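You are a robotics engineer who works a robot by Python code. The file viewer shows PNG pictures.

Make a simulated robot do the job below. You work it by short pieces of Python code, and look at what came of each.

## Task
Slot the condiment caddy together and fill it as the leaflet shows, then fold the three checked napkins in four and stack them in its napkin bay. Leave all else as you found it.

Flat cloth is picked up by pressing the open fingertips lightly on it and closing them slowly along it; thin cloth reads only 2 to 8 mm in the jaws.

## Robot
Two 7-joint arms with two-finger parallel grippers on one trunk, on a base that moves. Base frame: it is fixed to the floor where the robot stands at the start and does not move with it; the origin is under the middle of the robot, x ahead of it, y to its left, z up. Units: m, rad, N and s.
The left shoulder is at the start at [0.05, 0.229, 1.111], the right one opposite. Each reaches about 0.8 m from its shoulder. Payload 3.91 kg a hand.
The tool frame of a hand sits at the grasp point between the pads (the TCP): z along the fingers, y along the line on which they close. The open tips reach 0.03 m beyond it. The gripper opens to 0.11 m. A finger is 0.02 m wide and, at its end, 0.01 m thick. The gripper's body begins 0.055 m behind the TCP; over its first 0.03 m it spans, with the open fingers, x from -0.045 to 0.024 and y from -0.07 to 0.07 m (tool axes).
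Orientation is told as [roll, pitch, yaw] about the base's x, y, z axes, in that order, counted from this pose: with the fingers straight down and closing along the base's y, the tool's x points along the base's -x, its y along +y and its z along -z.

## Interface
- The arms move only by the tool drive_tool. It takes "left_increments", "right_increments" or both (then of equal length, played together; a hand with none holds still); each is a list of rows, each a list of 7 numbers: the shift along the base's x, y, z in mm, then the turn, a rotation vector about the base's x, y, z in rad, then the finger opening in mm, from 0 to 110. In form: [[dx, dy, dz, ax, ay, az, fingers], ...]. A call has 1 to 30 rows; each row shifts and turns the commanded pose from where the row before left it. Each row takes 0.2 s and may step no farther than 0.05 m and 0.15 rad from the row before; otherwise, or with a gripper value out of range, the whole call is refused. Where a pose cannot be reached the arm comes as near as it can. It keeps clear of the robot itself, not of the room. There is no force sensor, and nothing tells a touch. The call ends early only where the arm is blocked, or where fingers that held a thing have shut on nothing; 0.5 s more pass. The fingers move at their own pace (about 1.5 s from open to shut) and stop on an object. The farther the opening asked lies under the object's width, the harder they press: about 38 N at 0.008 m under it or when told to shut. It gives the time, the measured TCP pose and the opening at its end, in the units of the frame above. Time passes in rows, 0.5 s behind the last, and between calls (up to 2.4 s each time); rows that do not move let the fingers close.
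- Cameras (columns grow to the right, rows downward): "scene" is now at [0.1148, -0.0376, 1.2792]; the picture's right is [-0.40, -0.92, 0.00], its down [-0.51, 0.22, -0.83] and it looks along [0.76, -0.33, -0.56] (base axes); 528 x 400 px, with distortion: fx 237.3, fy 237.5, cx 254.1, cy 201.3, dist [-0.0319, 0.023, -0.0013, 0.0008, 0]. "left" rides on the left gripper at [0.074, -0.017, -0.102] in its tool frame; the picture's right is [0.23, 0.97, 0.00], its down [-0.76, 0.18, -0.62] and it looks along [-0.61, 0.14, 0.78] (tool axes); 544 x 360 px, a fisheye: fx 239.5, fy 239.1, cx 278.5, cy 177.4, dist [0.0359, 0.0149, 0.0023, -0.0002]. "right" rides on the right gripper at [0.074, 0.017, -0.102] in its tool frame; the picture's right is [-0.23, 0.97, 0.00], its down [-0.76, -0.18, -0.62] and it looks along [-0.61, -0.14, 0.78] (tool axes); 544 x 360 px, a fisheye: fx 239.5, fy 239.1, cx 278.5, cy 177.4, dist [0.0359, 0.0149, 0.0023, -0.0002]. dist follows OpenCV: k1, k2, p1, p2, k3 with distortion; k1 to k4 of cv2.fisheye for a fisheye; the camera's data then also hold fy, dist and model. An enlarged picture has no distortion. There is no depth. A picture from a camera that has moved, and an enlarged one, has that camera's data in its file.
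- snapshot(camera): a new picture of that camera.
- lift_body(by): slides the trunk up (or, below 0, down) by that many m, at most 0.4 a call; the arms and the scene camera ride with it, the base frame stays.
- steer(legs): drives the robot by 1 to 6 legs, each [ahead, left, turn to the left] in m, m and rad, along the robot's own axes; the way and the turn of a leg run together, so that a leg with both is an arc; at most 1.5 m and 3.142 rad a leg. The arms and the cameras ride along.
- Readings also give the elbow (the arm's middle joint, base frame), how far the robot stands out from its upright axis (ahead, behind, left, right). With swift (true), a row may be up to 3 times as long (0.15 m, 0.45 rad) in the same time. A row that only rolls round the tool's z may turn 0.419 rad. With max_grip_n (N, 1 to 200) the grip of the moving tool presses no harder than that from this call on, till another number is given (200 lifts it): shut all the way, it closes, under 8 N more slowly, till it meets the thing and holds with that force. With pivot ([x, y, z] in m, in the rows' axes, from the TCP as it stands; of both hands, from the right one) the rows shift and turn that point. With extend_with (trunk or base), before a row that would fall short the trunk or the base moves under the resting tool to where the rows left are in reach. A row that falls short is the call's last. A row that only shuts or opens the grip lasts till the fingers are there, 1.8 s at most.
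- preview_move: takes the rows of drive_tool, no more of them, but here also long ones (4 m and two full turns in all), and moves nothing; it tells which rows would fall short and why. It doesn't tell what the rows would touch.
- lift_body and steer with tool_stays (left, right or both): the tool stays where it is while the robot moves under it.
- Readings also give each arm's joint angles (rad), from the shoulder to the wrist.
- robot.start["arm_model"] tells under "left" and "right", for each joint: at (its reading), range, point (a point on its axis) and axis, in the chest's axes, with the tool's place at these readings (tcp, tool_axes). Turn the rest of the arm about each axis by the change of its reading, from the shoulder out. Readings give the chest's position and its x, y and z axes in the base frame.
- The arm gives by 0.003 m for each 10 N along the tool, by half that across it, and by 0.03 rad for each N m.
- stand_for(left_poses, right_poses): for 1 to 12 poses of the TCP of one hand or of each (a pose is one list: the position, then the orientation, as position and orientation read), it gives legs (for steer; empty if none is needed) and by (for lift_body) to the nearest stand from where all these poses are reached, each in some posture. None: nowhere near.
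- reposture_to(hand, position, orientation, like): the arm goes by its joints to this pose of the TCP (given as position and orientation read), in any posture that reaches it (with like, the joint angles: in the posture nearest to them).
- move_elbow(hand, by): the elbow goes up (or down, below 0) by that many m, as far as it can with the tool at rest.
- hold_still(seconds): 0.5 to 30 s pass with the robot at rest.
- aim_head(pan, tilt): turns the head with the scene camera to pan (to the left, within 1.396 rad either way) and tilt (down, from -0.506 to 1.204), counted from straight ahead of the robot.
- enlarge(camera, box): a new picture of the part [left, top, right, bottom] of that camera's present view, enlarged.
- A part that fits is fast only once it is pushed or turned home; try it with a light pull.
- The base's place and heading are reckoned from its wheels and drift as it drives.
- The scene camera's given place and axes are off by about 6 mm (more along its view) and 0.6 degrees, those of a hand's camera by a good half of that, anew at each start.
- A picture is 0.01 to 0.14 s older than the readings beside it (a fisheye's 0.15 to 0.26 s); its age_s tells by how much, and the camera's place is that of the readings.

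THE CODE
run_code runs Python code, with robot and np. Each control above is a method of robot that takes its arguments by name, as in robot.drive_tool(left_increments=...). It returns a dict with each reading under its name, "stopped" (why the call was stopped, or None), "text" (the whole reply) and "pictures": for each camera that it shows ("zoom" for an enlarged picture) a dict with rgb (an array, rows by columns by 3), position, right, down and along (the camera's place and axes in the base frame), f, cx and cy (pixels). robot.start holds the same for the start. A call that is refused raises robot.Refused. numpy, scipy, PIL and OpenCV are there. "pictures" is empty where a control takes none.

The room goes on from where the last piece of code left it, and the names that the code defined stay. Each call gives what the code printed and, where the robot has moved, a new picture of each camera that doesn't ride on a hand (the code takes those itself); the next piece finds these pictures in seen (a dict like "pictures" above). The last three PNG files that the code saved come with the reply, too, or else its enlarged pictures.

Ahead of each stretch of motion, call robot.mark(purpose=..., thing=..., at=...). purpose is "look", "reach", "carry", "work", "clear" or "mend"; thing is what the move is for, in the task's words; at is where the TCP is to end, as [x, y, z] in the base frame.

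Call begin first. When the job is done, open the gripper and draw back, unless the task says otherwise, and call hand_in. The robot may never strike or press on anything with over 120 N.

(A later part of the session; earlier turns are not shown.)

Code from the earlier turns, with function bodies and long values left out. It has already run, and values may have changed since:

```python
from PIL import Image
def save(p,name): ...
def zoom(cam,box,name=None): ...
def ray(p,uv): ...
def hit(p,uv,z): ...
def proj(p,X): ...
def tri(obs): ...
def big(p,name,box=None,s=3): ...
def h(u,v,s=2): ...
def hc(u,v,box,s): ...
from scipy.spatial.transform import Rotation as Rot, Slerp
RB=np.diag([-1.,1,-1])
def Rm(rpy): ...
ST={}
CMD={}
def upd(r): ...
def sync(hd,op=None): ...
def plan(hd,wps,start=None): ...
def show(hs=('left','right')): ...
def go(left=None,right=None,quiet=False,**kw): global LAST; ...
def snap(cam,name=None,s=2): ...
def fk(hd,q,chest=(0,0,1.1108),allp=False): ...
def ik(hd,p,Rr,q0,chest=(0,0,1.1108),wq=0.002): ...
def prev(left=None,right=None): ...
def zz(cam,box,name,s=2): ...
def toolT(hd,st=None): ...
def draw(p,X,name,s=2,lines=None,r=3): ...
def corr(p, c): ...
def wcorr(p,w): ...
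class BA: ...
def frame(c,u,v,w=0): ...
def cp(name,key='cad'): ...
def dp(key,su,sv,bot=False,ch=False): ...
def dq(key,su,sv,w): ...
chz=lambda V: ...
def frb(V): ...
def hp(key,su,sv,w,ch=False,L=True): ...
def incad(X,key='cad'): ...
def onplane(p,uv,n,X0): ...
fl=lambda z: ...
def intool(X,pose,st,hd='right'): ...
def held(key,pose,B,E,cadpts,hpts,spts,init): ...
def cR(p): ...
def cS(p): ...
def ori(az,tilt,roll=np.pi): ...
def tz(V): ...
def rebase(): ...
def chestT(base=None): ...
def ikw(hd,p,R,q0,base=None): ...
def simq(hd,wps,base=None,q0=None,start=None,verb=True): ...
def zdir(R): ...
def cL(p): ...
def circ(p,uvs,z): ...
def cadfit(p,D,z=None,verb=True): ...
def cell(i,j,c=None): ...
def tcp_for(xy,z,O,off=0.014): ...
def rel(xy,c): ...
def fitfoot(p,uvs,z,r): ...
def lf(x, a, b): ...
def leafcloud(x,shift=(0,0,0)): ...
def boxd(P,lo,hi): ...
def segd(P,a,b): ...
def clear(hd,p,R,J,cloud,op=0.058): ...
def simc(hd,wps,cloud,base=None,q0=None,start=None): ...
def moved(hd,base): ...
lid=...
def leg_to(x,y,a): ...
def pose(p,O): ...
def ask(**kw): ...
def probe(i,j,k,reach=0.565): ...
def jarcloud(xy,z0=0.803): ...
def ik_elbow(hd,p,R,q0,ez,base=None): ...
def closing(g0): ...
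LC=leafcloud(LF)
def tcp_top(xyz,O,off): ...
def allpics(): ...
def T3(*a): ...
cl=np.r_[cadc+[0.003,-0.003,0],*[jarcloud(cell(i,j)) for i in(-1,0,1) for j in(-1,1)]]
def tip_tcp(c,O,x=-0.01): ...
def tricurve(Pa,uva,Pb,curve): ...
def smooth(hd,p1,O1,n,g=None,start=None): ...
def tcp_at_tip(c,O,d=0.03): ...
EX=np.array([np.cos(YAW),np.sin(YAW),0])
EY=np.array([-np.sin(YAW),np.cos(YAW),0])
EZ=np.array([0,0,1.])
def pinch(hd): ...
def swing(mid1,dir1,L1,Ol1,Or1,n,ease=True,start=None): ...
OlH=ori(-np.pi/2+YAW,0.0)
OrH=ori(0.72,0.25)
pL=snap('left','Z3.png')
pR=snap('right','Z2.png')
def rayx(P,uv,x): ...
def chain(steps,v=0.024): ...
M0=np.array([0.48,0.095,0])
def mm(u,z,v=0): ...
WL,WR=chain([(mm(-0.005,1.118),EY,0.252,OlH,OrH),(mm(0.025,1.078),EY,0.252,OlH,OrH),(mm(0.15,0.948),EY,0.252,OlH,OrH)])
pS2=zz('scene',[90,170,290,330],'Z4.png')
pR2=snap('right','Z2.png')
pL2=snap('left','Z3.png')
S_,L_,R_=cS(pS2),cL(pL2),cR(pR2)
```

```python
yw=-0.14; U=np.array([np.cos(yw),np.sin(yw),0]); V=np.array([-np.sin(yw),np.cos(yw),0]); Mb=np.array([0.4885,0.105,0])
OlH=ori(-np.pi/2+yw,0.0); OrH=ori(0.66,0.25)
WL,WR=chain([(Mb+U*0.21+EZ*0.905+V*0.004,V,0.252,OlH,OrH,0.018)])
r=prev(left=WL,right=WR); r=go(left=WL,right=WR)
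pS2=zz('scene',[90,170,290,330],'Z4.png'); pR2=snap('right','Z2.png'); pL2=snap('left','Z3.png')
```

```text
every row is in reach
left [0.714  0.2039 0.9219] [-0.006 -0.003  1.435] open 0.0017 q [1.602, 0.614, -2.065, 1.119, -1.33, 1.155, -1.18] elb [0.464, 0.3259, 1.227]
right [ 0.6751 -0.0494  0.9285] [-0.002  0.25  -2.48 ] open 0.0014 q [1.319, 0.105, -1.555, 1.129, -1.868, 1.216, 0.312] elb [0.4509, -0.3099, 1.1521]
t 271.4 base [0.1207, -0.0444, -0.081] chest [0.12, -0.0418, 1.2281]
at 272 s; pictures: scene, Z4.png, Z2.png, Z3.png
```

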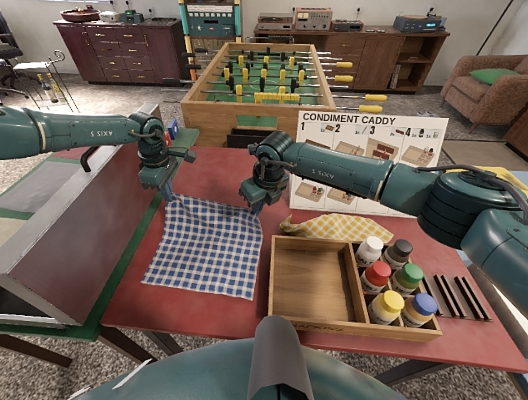

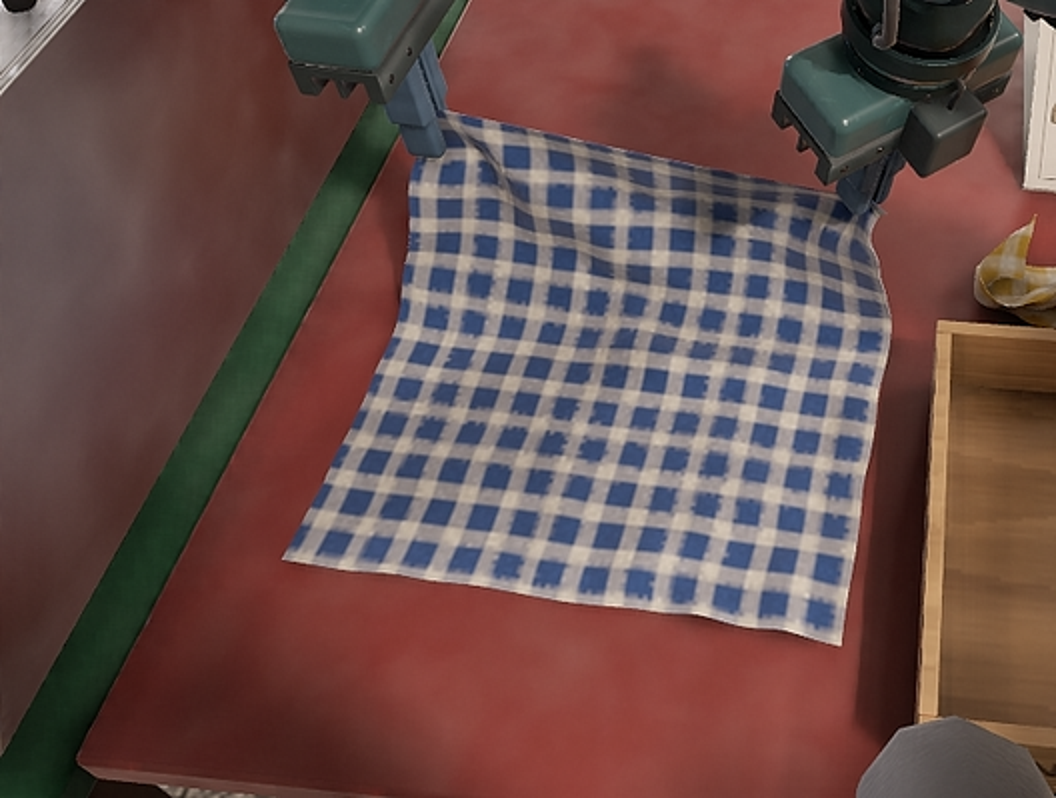

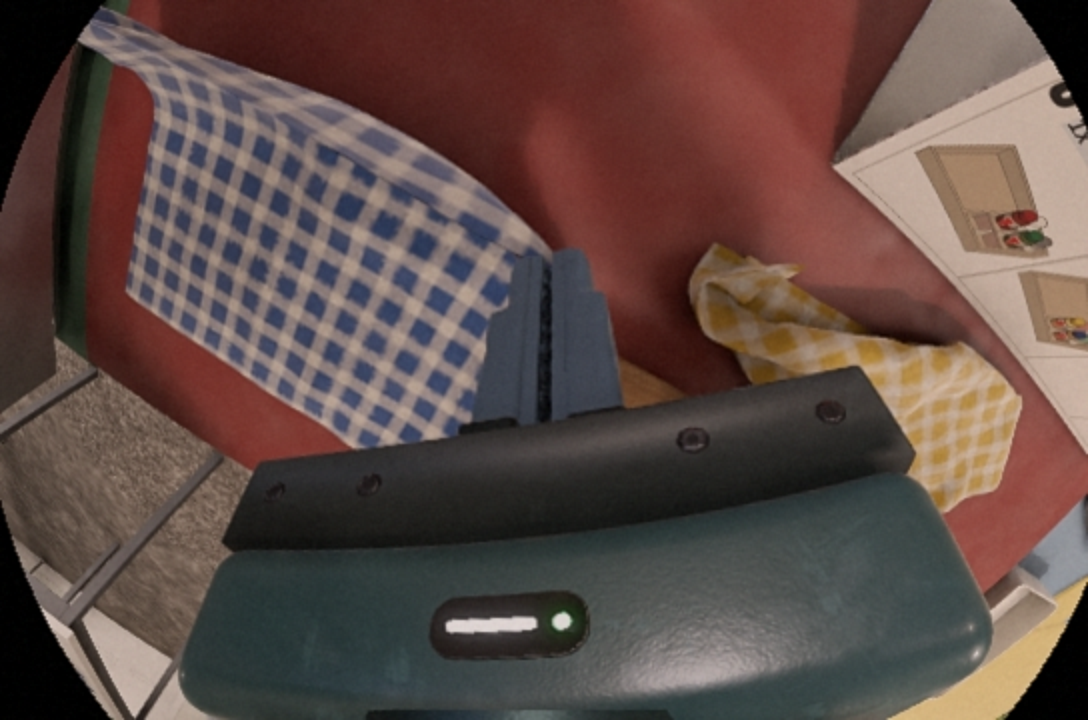

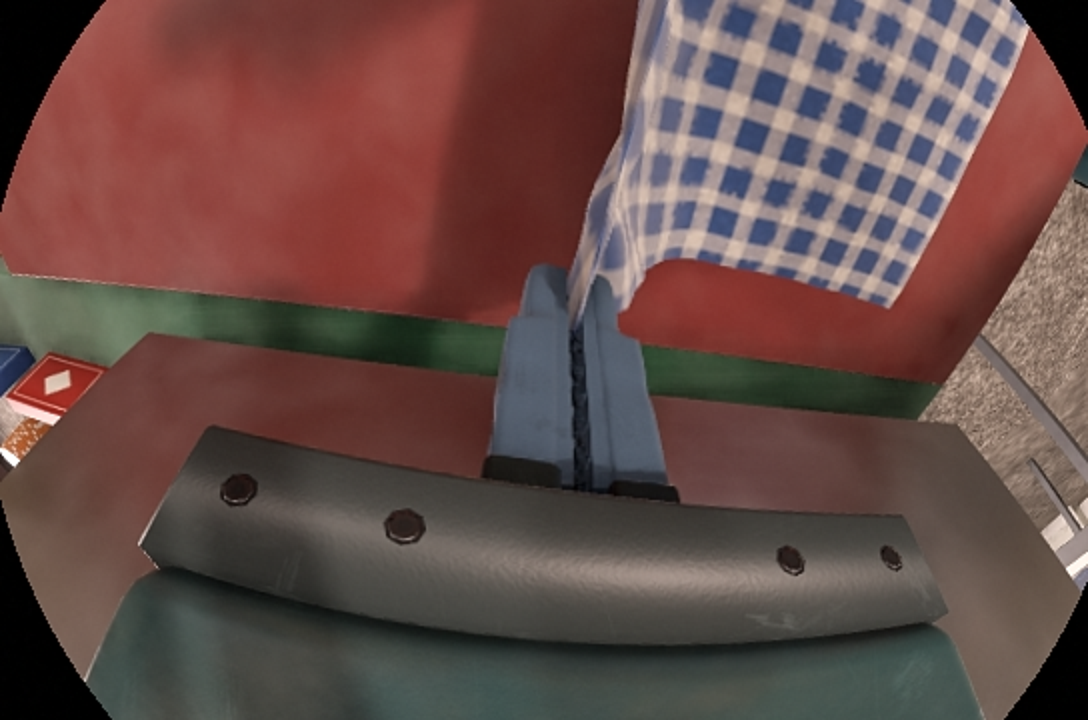

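```python
S_,L_,R_=cS(pS2),cL(pL2),cR(pR2)
Q=hit(S_,[h(283,561),h(842,646),h(885,350),h(398,325)],0.797); print(Q)
print(hit(L_,[h(890,307),h(700,260)],0.7985),hit(R_,[h(126,291)],0.7995))
NL=np.array([0.510,0.244,0]); NR=np.array([Q[1][0]+0.003,Q[1][1],0]); V=(NL-NR)/np.linalg.norm(NL-NR); U=np.cross(V,EZ); yw=np.arctan2(U[1],U[0]); Mb=(NL+NR)/2; print(np.linalg.norm(NL-NR),yw,Mb)
def OLr(roll,yw,t=0): return Rot.from_rotvec(-roll*np.array([-np.sin(yw),np.cos(yw),0]))*ori(-np.pi/2+yw,t)
OrF=ori(0.785+yw,0.15)
steps=[(Mb+U*0.135+EZ*0.912+V*0.003,V,0.252,OLr(0.15,yw),OrH),(Mb+U*0.06+EZ*0.878+V*0.003,V+0.03*EZ,0.252,OLr(0.5,yw),OrF),(Mb+U*0.018+EZ*0.835+V*0.003,V+0.048*EZ,0.253,OLr(0.7,yw),OrF,0.018)]
WL,WR=chain(steps); print(len(WL))
simc('left',WL[1::3]+WL[-1:],lid); simc('right',WR[1::3]+WR[-1:],cl); r=prev(left=WL,right=WR)
```

```text
[[ 0.5077  0.248   0.797 ]
 [ 0.4705 -0.0394  0.797 ]
 [ 0.6453 -0.0605  0.797 ]
 [ 0.6571  0.2328  0.797 ]]
[[0.5122 0.2423 0.7985]
 [0.6416 0.2295 0.7985]] [0.5127 0.2428 0.7995]
0.2857747876285674 -0.12796389839529485 [0.4918 0.1023 0.    ]
12
[0.677 0.209 0.925] [ 1.67  0.77 -2.11  1.42 -1.46  1.06 -1.01] 0.0 elb [0.44 0.37 1.24] wr [0.66 0.21 1.11] 0.066 box
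[0.62  0.216 0.921] [ 1.7   0.99 -2.14  1.81 -1.82  0.94 -0.7 ] 0.0 elb [0.39 0.42 1.24] wr [0.58 0.22 1.11] 0.062 box
[0.56  0.224 0.897] [ 1.52  1.22 -2.13  2.13 -2.49  0.85 -0.29] 0.0 elb [0.33 0.46 1.21] wr [0.47 0.24 1.06] 0.04 fore
[0.526 0.228 0.865] [-0.04  1.17 -0.61  2.19 -2.84  0.93 -0.55] 0.0007 elb [0.22 0.46 1.1 ] wr [0.41 0.24 1.02] 0.018 fore
[0.515 0.23  0.854] [-0.41  0.62 -0.04  2.19 -2.84  1.   -1.18] 0.0003 elb [0.12 0.37 0.99] wr [0.39 0.25 1.  ] 0.048 wrist
[ 0.64  -0.045  0.934] [ 1.32  0.16 -1.57  1.32 -1.91  1.25  0.45] 0.0 elb [ 0.45 -0.33  1.15] wr [ 0.6  -0.07  1.12] 0.059 fing
[ 0.587 -0.038  0.928] [ 1.3   0.21 -1.6   1.53 -1.96  1.29  0.62] 0.0 elb [ 0.44 -0.34  1.15] wr [ 0.55 -0.06  1.11] 0.045 fing
[ 0.533 -0.03   0.9  ] [ 1.25  0.19 -1.66  1.63 -2.    1.34  0.76] 0.0 elb [ 0.44 -0.34  1.13] wr [ 0.51 -0.05  1.09] 0.02 fing
[ 0.501 -0.026  0.866] [ 1.19  0.19 -1.72  1.68 -2.09  1.31  0.84] 0.0 elb [ 0.43 -0.33  1.11] wr [ 0.48 -0.04  1.05] 0.011 fing
[ 0.491 -0.025  0.855] [ 1.16  0.18 -1.74  1.69 -2.12  1.3   0.87] 0.0 elb [ 0.43 -0.33  1.1 ] wr [ 0.47 -0.04  1.04] 0.011 fing
every row is in reach
at 272 s; pictures: scene
```

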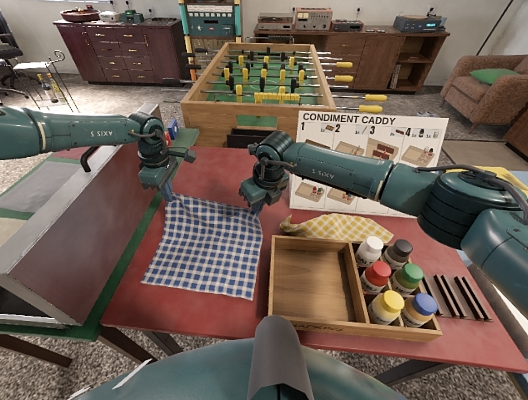

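```python
for ro in (0.3,0.42):
    steps=[(Mb+U*0.135+EZ*0.912+V*0.003,V,0.252,OLr(0.1,yw),OrH),(Mb+U*0.06+EZ*0.878+V*0.003,V+0.03*EZ,0.252,OLr(ro*0.7,yw),OrF),(Mb+U*0.016+EZ*0.835+V*0.003,V+0.048*EZ,0.253,OLr(ro,yw),OrF,0.018),(Mb+U*0.014+EZ*0.817+V*0.003,V+0.048*EZ,0.253,OLr(ro,yw),OrF,0.018)]
    WL,WR=chain(steps); print(len(WL))
    simc('left',WL[1::3]+WL[-1:],lid)
print(lid.min(0),lid.max(0))
pS=snap('scene'); draw(cS(pS),lid[::3],'Z2.png',r=1)
```

```text
14
[0.678 0.209 0.925] [ 1.67  0.75 -2.1   1.39 -1.43  1.08 -1.03] 0.0 elb [0.44 0.36 1.24] wr [0.67 0.21 1.12] 0.066 box
[0.621 0.216 0.921] [ 1.72  0.93 -2.15  1.72 -1.65  1.   -0.81] 0.0 elb [0.4  0.4  1.25] wr [0.6  0.22 1.11] 0.063 box
[0.564 0.223 0.898] [ 1.68  1.09 -2.2   1.98 -1.95  0.94 -0.59] 0.0 elb [0.37 0.44 1.23] wr [0.53 0.23 1.08] 0.06 box
[0.53  0.228 0.868] [ 1.57  1.16 -2.23  2.08 -2.23  0.87 -0.42] 0.0 elb [0.35 0.45 1.22] wr [0.48 0.23 1.05] 0.035 fore
[0.517 0.229 0.839] [ 1.48  1.15 -2.24  2.06 -2.38  0.82 -0.32] 0.0 elb [0.35 0.45 1.2 ] wr [0.46 0.24 1.02] 0.016 fore
[0.517 0.229 0.839] [ 1.48  1.15 -2.24  2.06 -2.38  0.82 -0.32] 0.0 elb [0.35 0.45 1.2 ] wr [0.46 0.24 1.02] 0.016 fore
14
[0.678 0.209 0.925] [ 1.67  0.75 -2.1   1.39 -1.43  1.08 -1.03] 0.0 elb [0.44 0.36 1.24] wr [0.67 0.21 1.12] 0.066 box
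[0.621 0.216 0.921] [ 1.71  0.94 -2.15  1.74 -1.68  0.99 -0.79] 0.0 elb [0.4  0.41 1.25] wr [0.59 0.22 1.11] 0.063 box
[0.563 0.223 0.898] [ 1.64  1.13 -2.18  2.03 -2.09  0.91 -0.51] 0.0 elb [0.36 0.44 1.23] wr [0.51 0.23 1.08] 0.056 fore
[0.529 0.228 0.867] [ 1.51  1.21 -2.2   2.13 -2.44  0.85 -0.3 ] 0.0 elb [0.33 0.46 1.21] wr [0.46 0.24 1.04] 0.027 fore
[0.515 0.23  0.839] [ 1.39  1.2  -2.2   2.11 -2.63  0.81 -0.18] 0.0 elb [0.33 0.45 1.19] wr [0.44 0.24 1.01] 0.008 fore
[0.515 0.23  0.839] [ 1.39  1.2  -2.2   2.11 -2.63  0.81 -0.18] 0.0 elb [0.33 0.45 1.19] wr [0.44 0.24 1.01] 0.008 fore
[0.41   0.2988 0.8   ] [1.05   0.3943 1.08  ]
at 272 s; pictures: Z2.png
```

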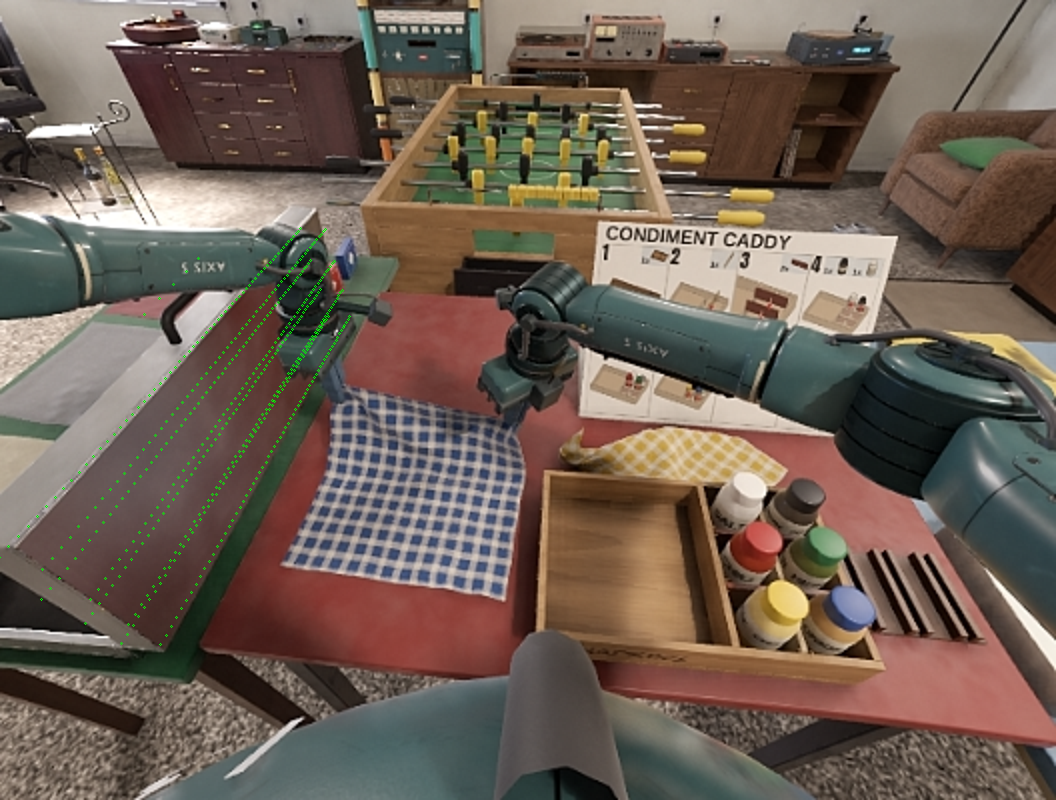

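```python
print(T3((cS(pS),(20,550)),(cL(pL),(690,366)),(cL(pL2),(958,424))), T3((cS(pS),(162,652)),(cL(pL2),(917,418))))
ro=0.35
steps=[(Mb+U*0.135+EZ*0.912+V*0.003,V,0.252,OLr(0.1,yw,-0.05),OrH),(Mb+U*0.06+EZ*0.878+V*0.003,V+0.03*EZ,0.251,OLr(ro*0.7,yw,-0.12),OrF),(Mb+U*0.016+EZ*0.835+V*0.003,V+0.048*EZ,0.251,OLr(ro,yw,-0.17),OrF,0.018)]
last=(Mb+U*0.014+EZ*0.817+V*0.003,V+0.048*EZ,0.251,OLr(ro,yw,-0.17),OrF,0.018)
WL,WR=chain(steps+[last]); simc('left',WL[1::3]+WL[-1:],lid); r=prev(left=WL,right=WR)
```

```text
(array([0.4055, 0.3575, 0.9242]), [0.0696, 0.0653, 0.1074]) (array([0.406 , 0.3509, 0.7848]), [0.0029, 0.0029])
[0.677 0.208 0.925] [ 1.67  0.74 -2.11  1.4  -1.45  1.09 -1.  ] 0.0 elb [0.44 0.36 1.24] wr [0.67 0.2  1.12] 0.068 box
[0.621 0.214 0.921] [ 1.73  0.9  -2.17  1.74 -1.72  1.04 -0.73] 0.0 elb [0.41 0.4  1.25] wr [0.59 0.21 1.11] 0.069 box
[0.563 0.221 0.898] [ 1.68  1.03 -2.22  2.02 -2.09  1.03 -0.42] 0.0 elb [0.38 0.43 1.23] wr [0.52 0.2  1.08] 0.07 box
[0.529 0.224 0.867] [ 1.56  1.07 -2.25  2.12 -2.4   1.05 -0.2 ] 0.0 elb [0.37 0.43 1.21] wr [0.47 0.2  1.05] 0.048 fore
[0.516 0.226 0.839] [ 1.46  1.05 -2.26  2.11 -2.55  1.04 -0.09] 0.0 elb [0.37 0.43 1.2 ] wr [0.45 0.2  1.01] 0.03 fore
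[0.516 0.226 0.839] [ 1.46  1.05 -2.26  2.11 -2.55  1.04 -0.09] 0.0 elb [0.37 0.43 1.2 ] wr [0.45 0.2  1.01] 0.03 fore
every row is in reach
at 272 s; pictures: scene
```

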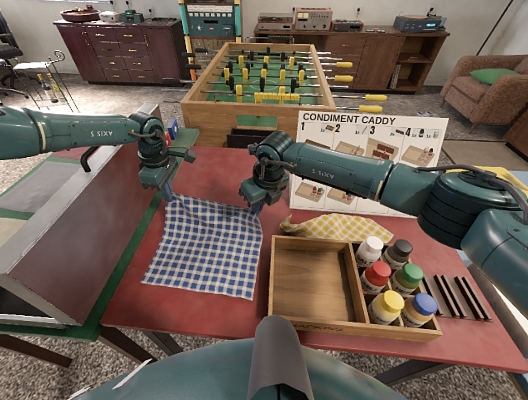

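```python
WL,WR=chain(steps)
robot.mark(purpose='work',thing='blue checked napkin (first fold)',at=[float(x) for x in WL[-1]['p']])
r=go(left=WL,right=WR)
pS2=zz('scene',[110,200,290,335],'Z4.png'); pR2=zz('right',[150,0,400,230],'Z2.png'); pL2=zz('left',[150,0,400,230],'Z3.png')
```

```text
left [0.5174 0.2254 0.8566] [-0.356 -0.159  1.501] open 0.0017 q [1.445, 1.094, -2.18, 2.143, -2.508, 1.086, -0.159] elb [0.3629, 0.438, 1.1971]
right [ 0.4897 -0.0237  0.8538] [ 0.003  0.148 -2.487] open 0.0014 q [1.175, 0.18, -1.752, 1.693, -2.114, 1.29, 0.885] elb [0.431, -0.3322, 1.106]
t 274.6 base [0.1207, -0.0444, -0.081] chest [0.1201, -0.0417, 1.2281]
at 275 s; pictures: scene, Z4.png, Z2.png, Z3.png
```

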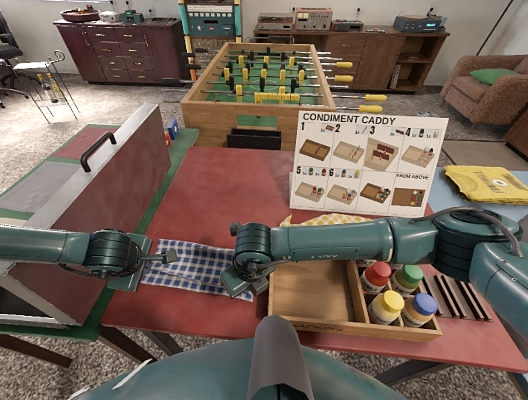

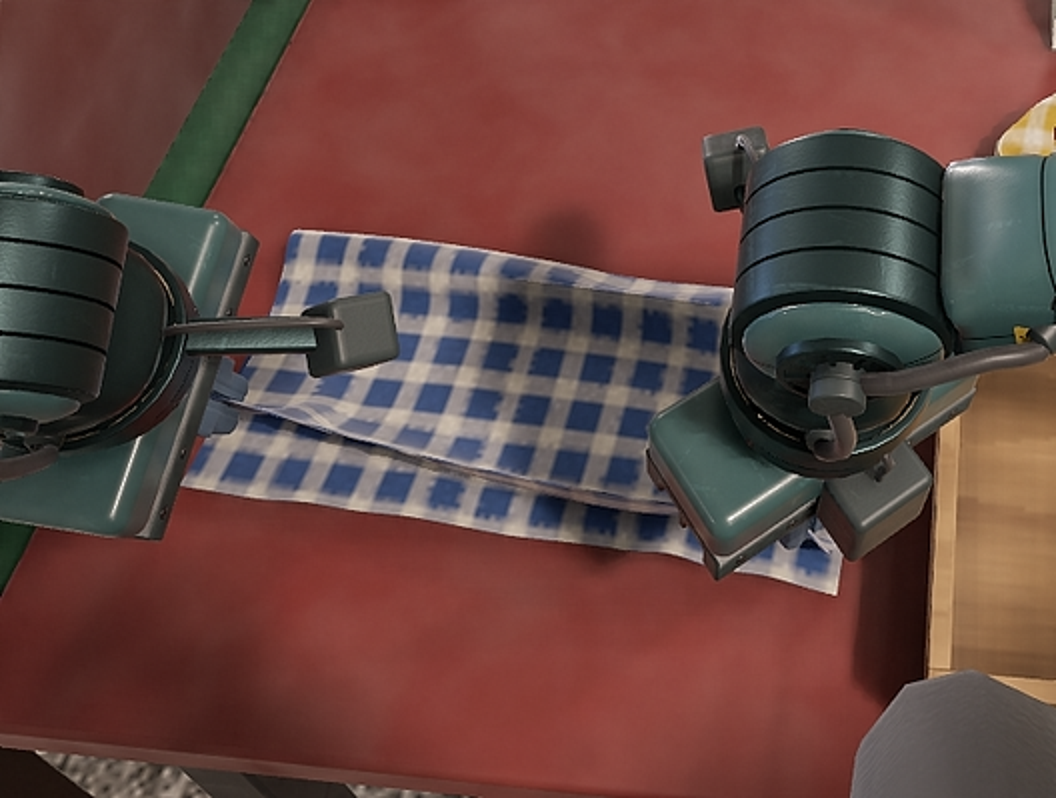

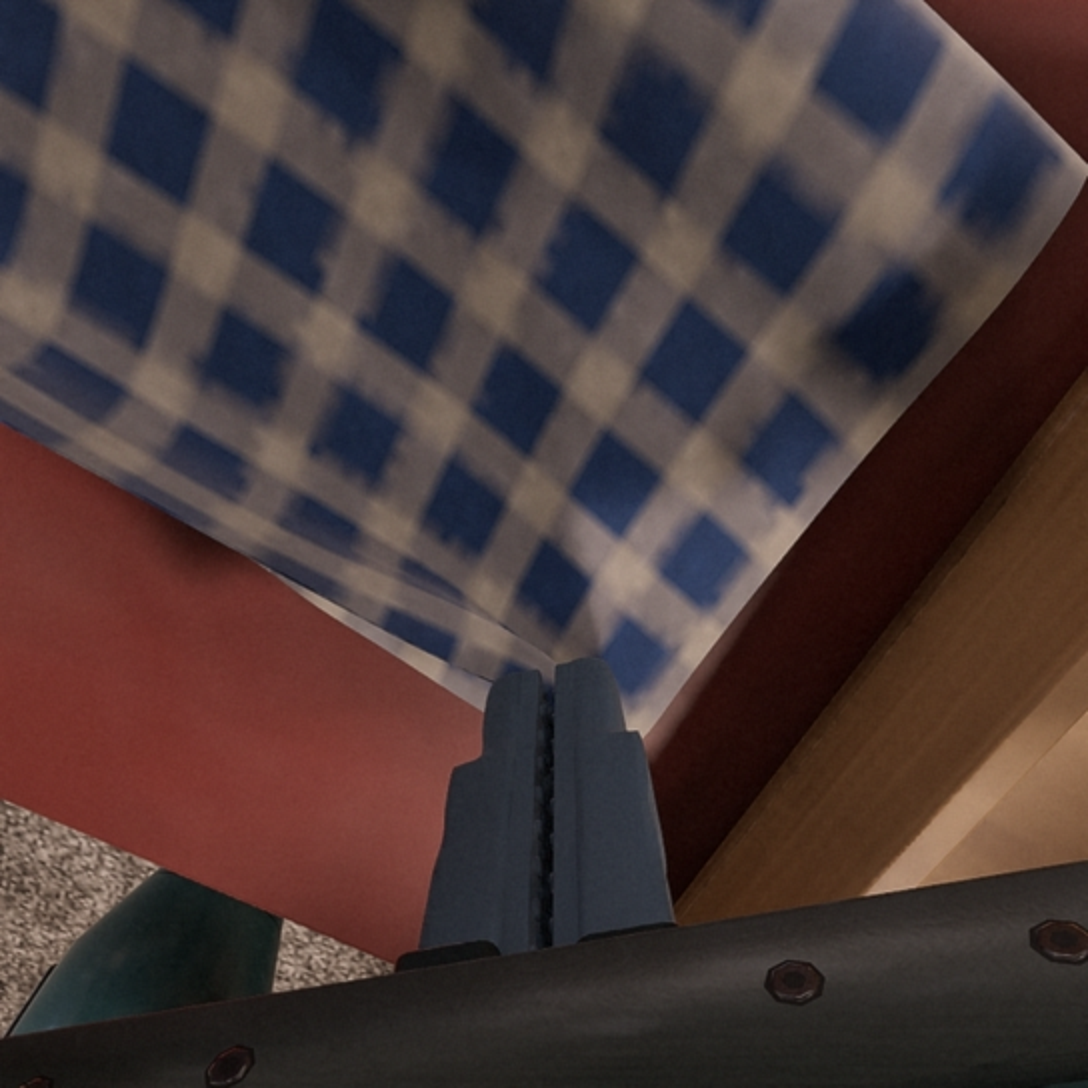

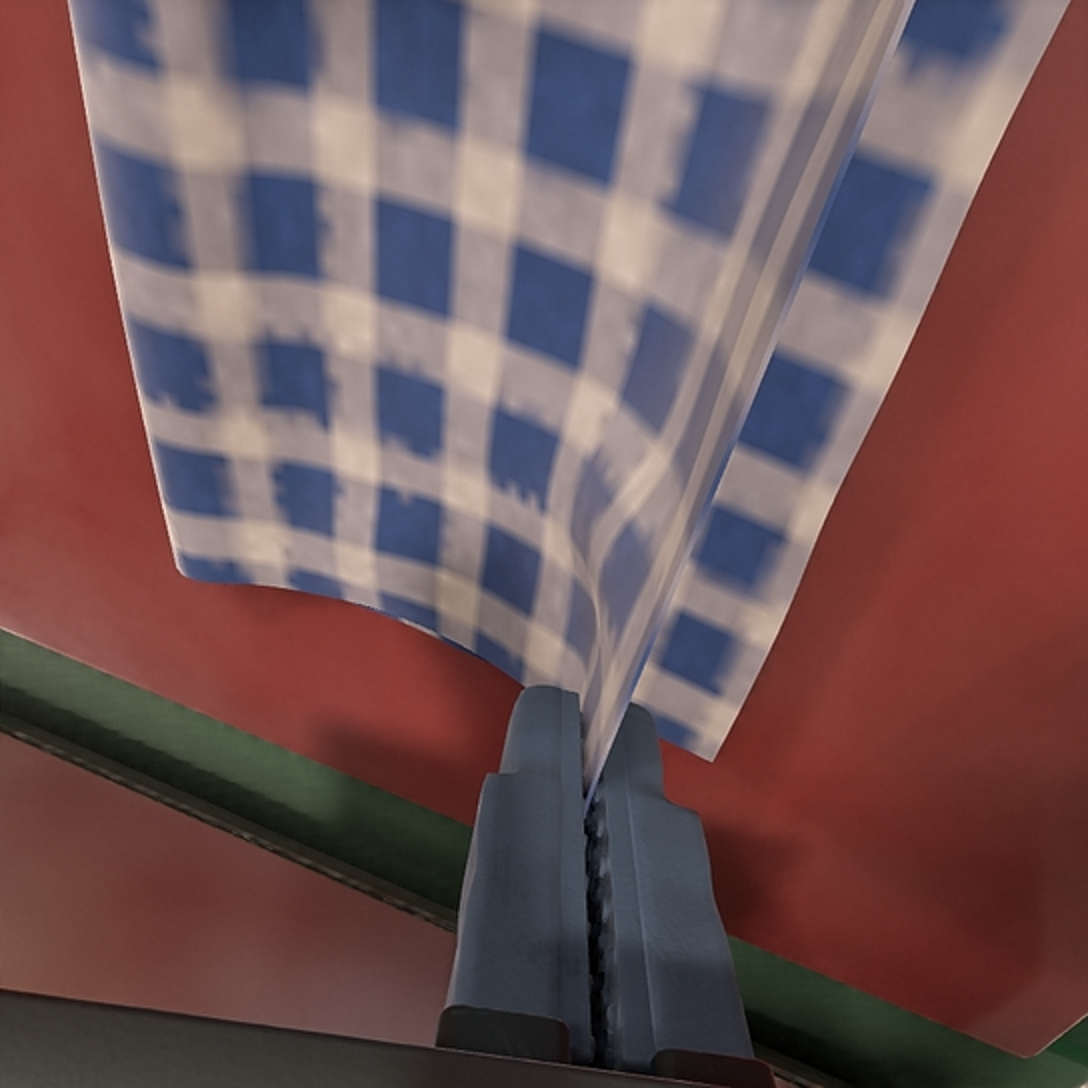

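```python
S_,L_,R_=cS(pS2),cL(pL2),cR(pR2)
def uv_(X): X=np.atleast_2d(X)-Mb; return np.c_[X@U,X@V].round(4)
print('foldL',uv_(hit(L_,[h(178,570),h(120,290),h(72,0)],0.803)),'nearL',uv_(hit(L_,[h(712,762),h(900,365)],0.7985)))
print('foldR',uv_(hit(R_,[h(1087,170),h(925,0)],0.803)),'nearR',uv_(hit(R_,[h(480,712),h(290,582),h(0,425)],0.7995)))
print('foldS',uv_(hit(S_,[h(295,231),h(500,252),h(720,288)],0.803)),'nearS',uv_(hit(S_,[h(836,596),h(500,532),h(190,488)],0.797)))
print(uv_(pinch('left')),uv_(pinch('right')))
```

```text
foldL [[0.1258 0.1511]
 [0.129  0.0955]
 [0.1289 0.0582]] nearL [[-0.0051  0.1433]
 [-0.0045  0.0659]]
foldR [[ 0.1314 -0.1473]
 [ 0.1321 -0.1118]] nearR [[-0.002  -0.1109]
 [ 0.0017 -0.0633]
 [-0.0009 -0.0044]]
foldS [[ 0.1295  0.1522]
 [ 0.1327  0.0467]
 [ 0.1284 -0.0652]] nearS [[-0.0066 -0.143 ]
 [-0.0013  0.0027]
 [-0.0025  0.1426]]
[[0.016  0.1284]] [[ 0.016  -0.1224]]
at 275 s; pictures: none, as the robot has not moved
```

```python
last=(Mb+U*0.014+EZ*0.816+V*0.003,V+0.04*EZ,0.251,OLr(ro,yw,-0.17),OrF,0.010)
WL,WR=chain([last]); r=go(left=WL,right=WR)
assert not r['stopped']
robot.mark(purpose='clear',thing='blue checked napkin (first fold)',at=[float(x) for x in CMD['left'][0]+[-0.03,0,0.06]])
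wl=[dict(g=16,n=1),dict(d=-U*0.016+EZ*0.003,n=1),dict(d=-U*0.014+EZ*0.010,n=1),dict(d=EZ*0.045-V*0.02,n=2)]
wr=[dict(g=32,n=1),dict(d=EZ*0.008,n=1),dict(d=EZ*0.02,n=1),dict(d=EZ*0.04+V*0.01,n=2)]
r=go(left=wl,right=wr)
pS2=zz('scene',[110,200,290,335],'Z4.png'); pR2=snap('right','Z2.png'); pL2=snap('left','Z3.png')
```

```text
left [0.5179 0.2209 0.8425] [-0.372 -0.155  1.503] open 0.0017 q [1.393, 1.065, -2.176, 2.1, -2.559, 1.052, -0.122] elb [0.3679, 0.433, 1.1889]
right [ 0.4855 -0.0256  0.8356] [ 0.     0.156 -2.487] open 0.0014 q [1.14, 0.171, -1.777, 1.658, -2.15, 1.253, 0.881] elb [0.4271, -0.3289, 1.096]
t 275.8 base [0.1207, -0.0444, -0.081] chest [0.117, -0.0454, 1.2292]
left [0.4833 0.2093 0.8942] [-0.353 -0.164  1.501] open 0.0157 q [1.414, 1.161, -2.075, 2.33, -2.499, 1.253, -0.15] elb [0.3459, 0.4482, 1.1971]
right [ 0.4886 -0.014   0.9029] [ 0.     0.15  -2.489] open 0.0314 q [1.243, 0.168, -1.684, 1.758, -2.04, 1.381, 0.911] elb [0.4399, -0.3291, 1.1269]
t 278.3 base [0.1207, -0.0444, -0.081] chest [0.1201, -0.0418, 1.2288]
at 278 s; pictures: scene, Z4.png, Z2.png, Z3.png
```

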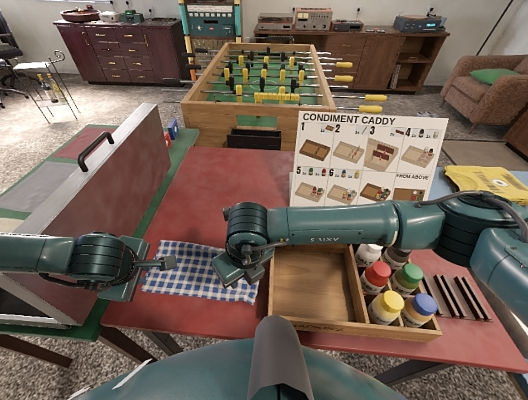

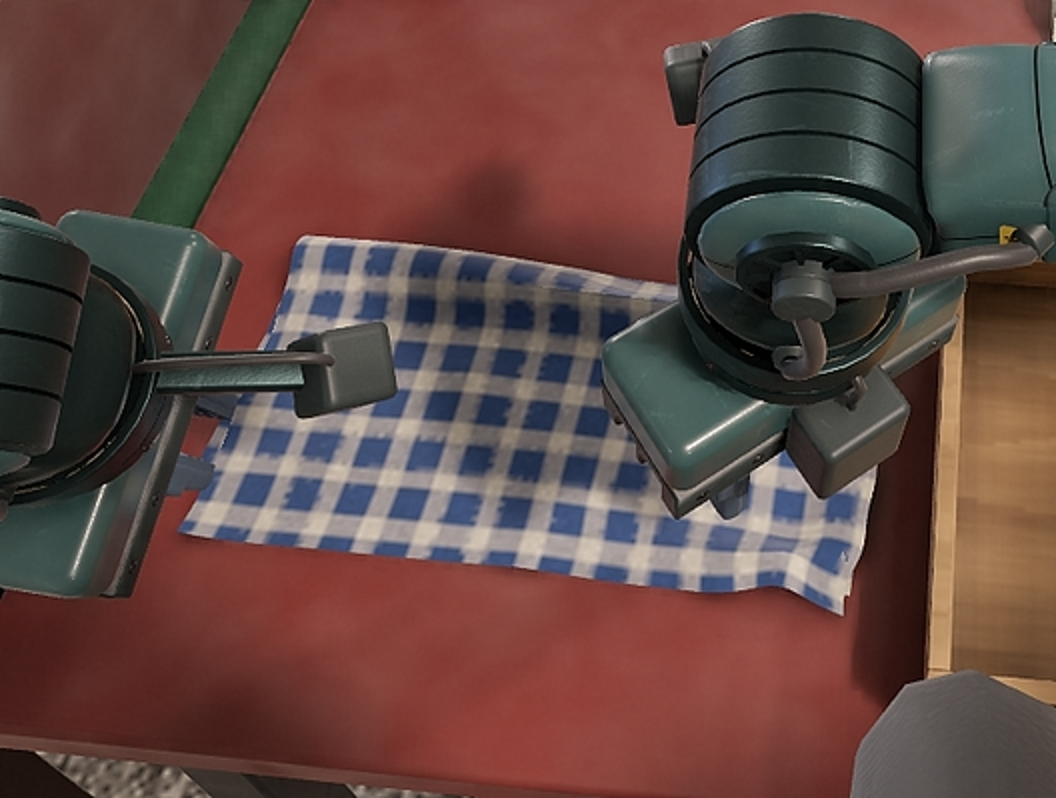

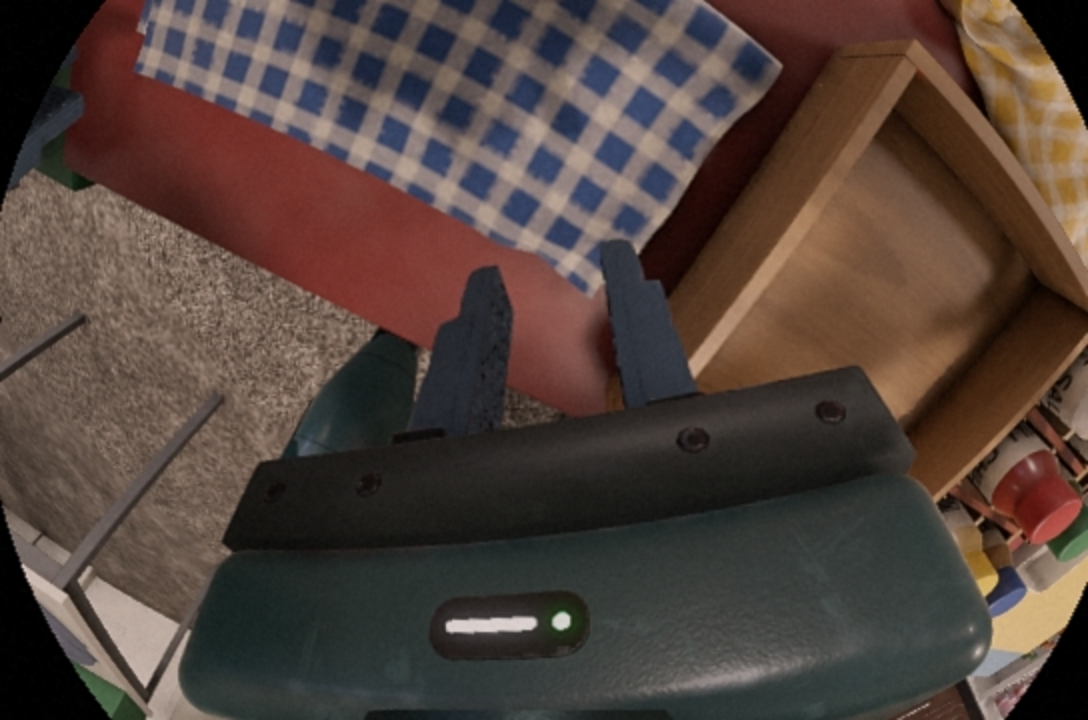

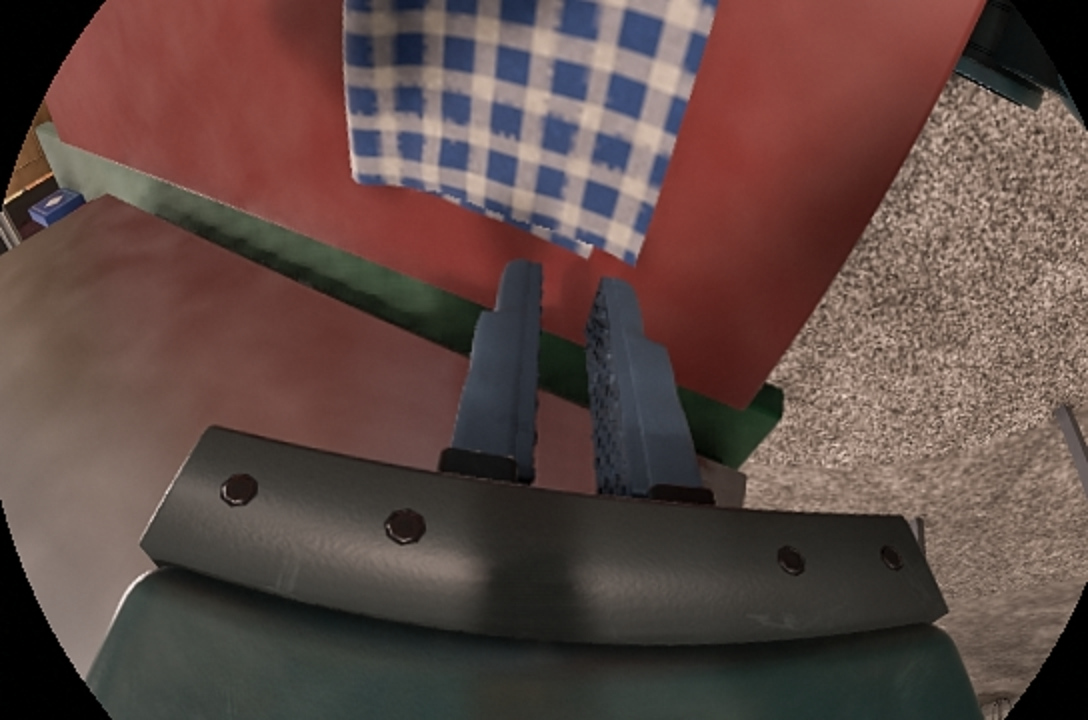

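```python
pN=snap('scene'); a=pS['rgb'][230:345,0:120]; b=pN['rgb'][230:345,0:120]; c=seen['scene']['rgb'][230:345,0:120]
Image.fromarray(np.concatenate([a,b],1)).resize((1200,575),Image.BICUBIC).save('Z2.png')
S_,L_,R_=cS(pS2),cL(pL2),cR(pR2)
print('top',uv_(hit(L_,[h(636,267),h(355,182),h(590,258)],0.801)),uv_(hit(R_,[h(591,297),h(782,67),h(136,71),h(350,165)],0.802)))
print('scene',uv_(hit(S_,[h(179,533),h(844,614),h(303,236),h(500,567),h(520,258)],0.800)))
print(T3((cS(pS),(20,550)),(cL(pL),(690,366))))
print(T3((cS(pS),(20,550)),(cR(pR),(78,122))))
```

```text
top [[-0.0262  0.1314]
 [ 0.1233  0.1457]
 [-0.0063  0.1367]] [[-0.0084 -0.1436]
 [ 0.1304 -0.1519]
 [-0.0189  0.1311]
 [-0.0106 -0.0118]]
scene [[-0.0229  0.1362]
 [-0.0142 -0.1475]
 [ 0.1295  0.149 ]
 [-0.0166 -0.003 ]
 [ 0.1331  0.0371]]
(array([0.3965, 0.3094, 1.0499]), [0.0016, 0.0016])
(array([0.3979, 0.3155, 1.0523]), [0.0043, 0.0043])
at 278 s; pictures: Z2.png
```

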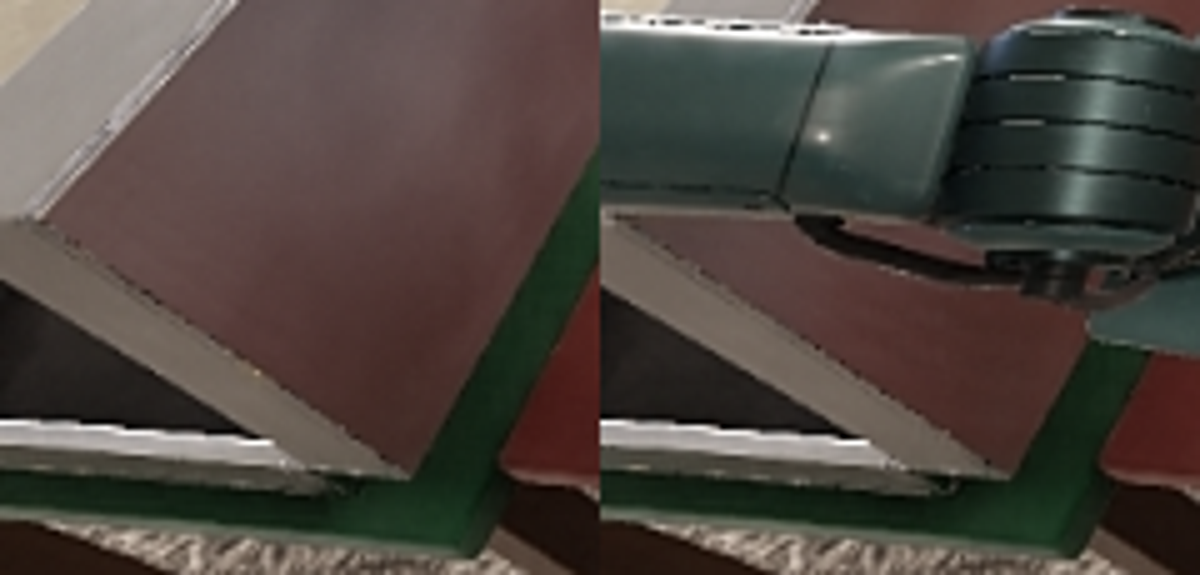

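```python
lid=np.array([np.array([0.402,0.351-0.04*b,0.79+0.26*b])+EX*a+EY*c for a in np.linspace(0,0.645,44) for b in np.linspace(0,1,14) for c in (0,0.045)]+[np.array([0.397,0.335,1.05+z])+EX*a for a in np.linspace(0.23,0.42,12) for z in (0.025,0.05)])
def boxpts(lo,hi,n=5): return np.array(np.meshgrid(*[np.linspace(a,b,n) for a,b in zip(lo,hi)])).reshape(3,-1).T
def handcloud(hd,p,R,J,op=0.04):
    sy=-0.017 if hd=='left' else 0.017; T=R.as_matrix()@RB
    ring=np.array([[np.cos(a),np.sin(a),0] for a in np.linspace(0,6.28,16)])
    P=np.r_[boxpts([-.011,-op/2-.015,-.055],[.011,op/2+.015,.03]),boxpts([-.03,-.072,-.112],[.026,.072,-.055]),boxpts([-.05,-.022,-.10],[-.02,.022,-.057]),boxpts([.03,sy-.022,-.145],[.112,sy+.022,-.095]),
            *[ring*r+[0,0,z] for r,z in((.048,-.12),(.048,-.15),(.058,-.19),(.04,-.23))]]
    W=P@T.T+p; d=(J[3]-J[5]); d/=np.linalg.norm(d); a=np.cross(d,EZ); a/=np.linalg.norm(a); b=np.cross(d,a)
    F=np.concatenate([J[5]+(J[3]-J[5])*s+0.045*(ring[:,:1]*a+ring[:,1:2]*b) for s in np.linspace(0.1,1,8)])
    return np.r_[W,F]
def sim2(wl,wr,every=3,env=None):
    P={'left':plan('left',wl)[0],'right':plan('right',wr)[0]}; n=max(map(len,P.values())); S={hd:[CMD[hd][0].copy(),CMD[hd][1],np.array(ST[hd+'_joint angles']),None,0,CMD[hd][2]] for hd in P}
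    env=np.r_[lid,cl,LC] if env is None else env; acc=[(9,''),(9,''),(9,'')]
    for i in range(n):
        for hd in P:
            s=S[hd]
            if i<len(P[hd]): r_=P[hd][i]; s[0]=s[0]+np.array(r_[:3])/1000; s[1]=Rot.from_rotvec(r_[3:6])*s[1]; s[5]=r_[6]
            s[2],s[4],s[3]=ikw(hd,s[0],s[1],s[2])
        L,R=S['left'],S['right']
        c=[clear('left',L[0],L[1],L[3],handcloud('right',R[0],R[1],R[3],R[5]/1000),L[5]/1000),clear('left',L[0],L[1],L[3],env,L[5]/1000),clear('right',R[0],R[1],R[3],env,R[5]/1000)]
        acc=[min(a,b) for a,b in zip(acc,c)]
        if i%every==every-1 or i==n-1:
            print(i+1,'L',L[0].round(3),L[2].round(1),'R',R[0].round(3),R[2].round(1),'err',round(max(L[4],R[4]),3),' '.join('%s %.3f %s'%(k,a[0],a[1]) for k,a in zip(('hh','Lenv','Renv'),acc))); acc=[(9,'')]*3
tt=0.12
OlP=ori(yw,-tt); OrP=ori(yw+np.pi,-tt)
Pf=Mb+U*0.116+V*-0.002; Pn=Mb+U*0.012+V*-0.005
tf=tcp_at_tip(Pf+EZ*0.80,OlP); tn=tcp_at_tip(Pn+EZ*0.80,OrP); print(tf,tn)
wl=[dict(p=[0.60,0.15,0.90],o=ori(-0.9,-0.14),g=44,n=7),dict(p=tf+[0.012,0,0.045],o=OlP,n=7),dict(p=tf+[0,0,0.02],n=3)]
wr=[dict(p=[0.475,-0.01,0.90],o=ori(1.75,0.0),g=44,n=8),dict(p=tn+[-0.015,-0.03,0.055],o=ori(2.6,-0.1),n=6),dict(p=tn+[0,0,0.02],o=OrP,n=3)]
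sim2(wl+[dict(p=tf,n=1)],wr+[dict(p=tn,n=1)],2); r=prev(left=[dict(w,pn=w['n']) for w in wl]+[dict(p=tf)],right=[dict(w,pn=w['n']) for w in wr]+[dict(p=tn)])
```

```text
[0.6101 0.085  0.8298] [0.4995 0.0962 0.8298]
2 L [0.517 0.193 0.896] [ 1.4  1.  -2.   2.2 -2.2  1.3 -0.1] R [ 0.485 -0.013  0.904] [ 1.3  0.1 -1.7  1.7 -2.   1.4  0.6] err 0.0 hh 0.000 cam Lenv 0.030 fore Renv 0.039 fing
4 L [0.55  0.176 0.898] [ 1.4  0.9 -1.9  2.  -2.   1.3  0. ] R [ 0.482 -0.012  0.902] [ 1.3  0.1 -1.7  1.7 -1.9  1.4  0.4] err 0.0 hh 0.000 cam Lenv 0.042 fore Renv 0.045 fing
6 L [0.583 0.159 0.899] [ 1.4  0.8 -1.8  1.7 -1.8  1.4  0.1] R [ 0.478 -0.011  0.901] [ 1.3  0.1 -1.8  1.7 -1.9  1.4  0.1] err 0.0 hh 0.006 body Lenv 0.049 fore Renv 0.053 fing
8 L [0.603 0.141 0.896] [ 1.4  0.7 -1.8  1.6 -1.7  1.4  0.2] R [ 0.475 -0.01   0.9  ] [ 1.3  0.1 -1.8  1.7 -1.8  1.4 -0.2] err 0.0 hh 0.029 body Lenv 0.054 fore Renv 0.048 fing
10 L [0.609 0.122 0.889] [ 1.4  0.6 -1.8  1.5 -1.7  1.4  0.4] R [0.478 0.015 0.895] [ 1.3 -0.  -1.8  1.6 -1.8  1.4 -0.5] err 0.0 hh 0.021 body Lenv 0.053 fore Renv 0.055 fing
12 L [0.616 0.104 0.882] [ 1.4  0.6 -1.7  1.4 -1.6  1.4  0.6] R [0.481 0.041 0.89 ] [ 1.4 -0.1 -1.8  1.5 -1.8  1.4 -0.7] err 0.0 hh 0.014 body Lenv 0.052 fore Renv 0.071 fing
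14 L [0.622 0.085 0.875] [ 1.3  0.5 -1.7  1.4 -1.6  1.3  0.8] R [0.484 0.066 0.885] [ 1.4 -0.2 -1.9  1.4 -1.8  1.3 -1. ] err 0.0 hh 0.025 box Lenv 0.045 upper Renv 0.090 fing
16 L [0.614 0.085 0.858] [ 1.3  0.5 -1.7  1.4 -1.7  1.3  0.8] R [0.494 0.086 0.861] [ 1.3 -0.3 -1.9  1.2 -1.8  1.3 -1.3] err 0.0 hh 0.022 fore Lenv 0.037 upper Renv 0.110 body
18 L [0.61  0.085 0.83 ] [ 1.3  0.5 -1.8  1.3 -1.7  1.3  0.8] R [0.499 0.096 0.83 ] [ 1.3 -0.3 -2.   1.1 -1.9  1.2 -1.5] err 0.0 hh 0.014 fore Lenv 0.023 upper Renv 0.106 body
every row is in reach
at 278 s; pictures: scene
```

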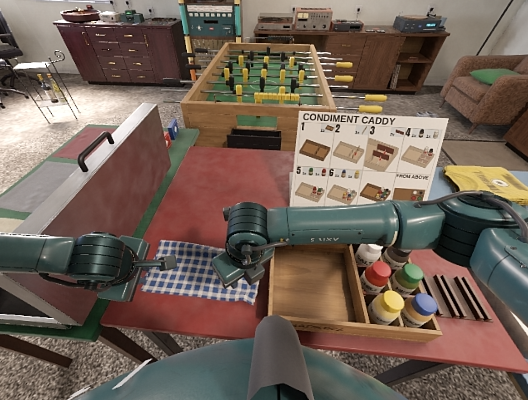

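```python
wl=[dict(p=[0.53,0.195,0.92],o=ori(-1.15,-0.16),g=44,n=4),dict(p=[0.62,0.13,0.91],o=ori(-0.35,-0.12),n=6),dict(p=tf+[0.008,0,0.045],o=OlP,n=3)]
wr=[dict(p=[0.465,-0.065,0.92],o=ori(1.2,0.15),g=44,n=4),dict(p=[0.465,-0.04,0.92],o=ori(2.05,0.0),n=6),dict(p=tn+[-0.008,0,0.045],o=OrP,n=7)]
sim2(wl,wr,2); r=prev(left=[dict(w,pn=w['n']) for w in wl],right=[dict(w,pn=w['n']) for w in wr])
print(max(np.linalg.norm(x[3:6]) for x in plan('left',wl)[0]),max(np.linalg.norm(x[3:6]) for x in plan('right',wr)[0]))
```

```text
2 L [0.507 0.202 0.907] [ 1.5  1.1 -2.   2.2 -2.1  1.3 -0.1] R [ 0.477 -0.039  0.912] [ 1.3  0.3 -1.7  1.9 -2.   1.3  0.6] err 0.0 hh 0.033 cam Lenv 0.035 fore Renv 0.031 fing
4 L [0.53  0.195 0.92 ] [ 1.5  1.  -1.9  2.  -1.8  1.4 -0. ] R [ 0.465 -0.065  0.92 ] [ 1.3  0.4 -1.7  2.  -1.9  1.3  0.4] err 0.0 hh 0.044 cam Lenv 0.051 fore Renv 0.033 fing
6 L [0.56  0.173 0.917] [ 1.5  0.9 -1.8  1.8 -1.7  1.4  0.2] R [ 0.465 -0.057  0.92 ] [ 1.4  0.3 -1.7  1.9 -1.9  1.3  0.1] err 0.0 hh 0.057 body Lenv 0.057 fore Renv 0.037 fing
8 L [0.59  0.152 0.913] [ 1.4  0.8 -1.8  1.7 -1.6  1.4  0.4] R [ 0.465 -0.048  0.92 ] [ 1.4  0.2 -1.8  1.9 -1.8  1.3 -0.2] err 0.0 hh 0.060 body Lenv 0.060 fore Renv 0.038 fing
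10 L [0.62 0.13 0.91] [ 1.4  0.7 -1.8  1.5 -1.6  1.4  0.6] R [ 0.465 -0.04   0.92 ] [ 1.4  0.2 -1.8  1.8 -1.8  1.4 -0.5] err 0.0 hh 0.079 body Lenv 0.062 fore Renv 0.038 fing
12 L [0.619 0.1   0.887] [ 1.4  0.6 -1.8  1.4 -1.6  1.3  0.7] R [ 0.473 -0.001  0.907] [ 1.4  0.  -1.8  1.7 -1.8  1.4 -0.7] err 0.0 hh 0.040 body Lenv 0.057 fore Renv 0.038 fing
14 L [0.618 0.085 0.875] [ 1.4  0.5 -1.8  1.4 -1.6  1.3  0.8] R [0.48  0.038 0.894] [ 1.4 -0.1 -1.9  1.5 -1.8  1.3 -1. ] err 0.0 hh 0.033 box Lenv 0.050 upper Renv 0.058 fing
16 L [0.618 0.085 0.875] [ 1.4  0.5 -1.8  1.4 -1.6  1.3  0.8] R [0.488 0.077 0.881] [ 1.4 -0.2 -1.9  1.3 -1.8  1.3 -1.3] err 0.0 hh 0.034 fore Lenv 0.050 upper Renv 0.092 fing
17 L [0.618 0.085 0.875] [ 1.4  0.5 -1.8  1.4 -1.6  1.3  0.8] R [0.491 0.096 0.875] [ 1.3 -0.3 -1.9  1.3 -1.8  1.3 -1.4] err 0.0 hh 0.025 fore Lenv 0.050 upper Renv 0.127 body
every row is in reach
0.16177106020377635 0.14372313508572465
at 278 s; pictures: scene
```

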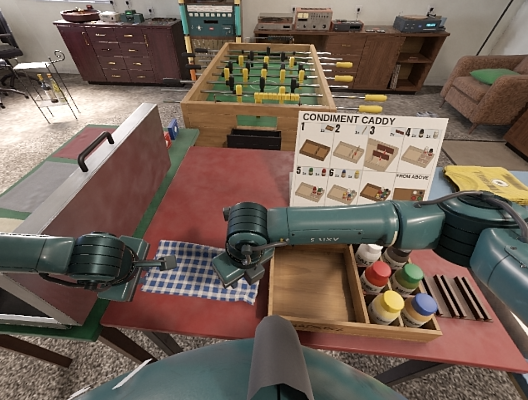

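```python
wl[0]['n']=5; wl[2]['n']=4
robot.mark(purpose='reach',thing='blue checked napkin (middle line, for the second fold)',at=[float(x) for x in tf])
r=go(left=wl,right=wr)
pS2=zz('scene',[110,200,290,335],'Z4.png'); pR2=snap('right','Z2.png'); pL2=snap('left','Z3.png')
```

```text
left [0.6181 0.0853 0.8739] [-0.002 -0.122  3.011] open 0.0437 q [1.363, 0.539, -1.792, 1.396, -1.604, 1.304, 0.819] elb [0.467, 0.3039, 1.1681]
right [0.4915 0.0963 0.8722] [ 0.002 -0.122 -0.129] open 0.0434 q [1.346, -0.309, -1.911, 1.255, -1.826, 1.264, -1.431] elb [0.4412, -0.184, 1.158]
t 282.8 base [0.1207, -0.0444, -0.081] chest [0.1201, -0.0417, 1.229]
at 283 s; pictures: scene, Z4.png, Z2.png, Z3.png
```

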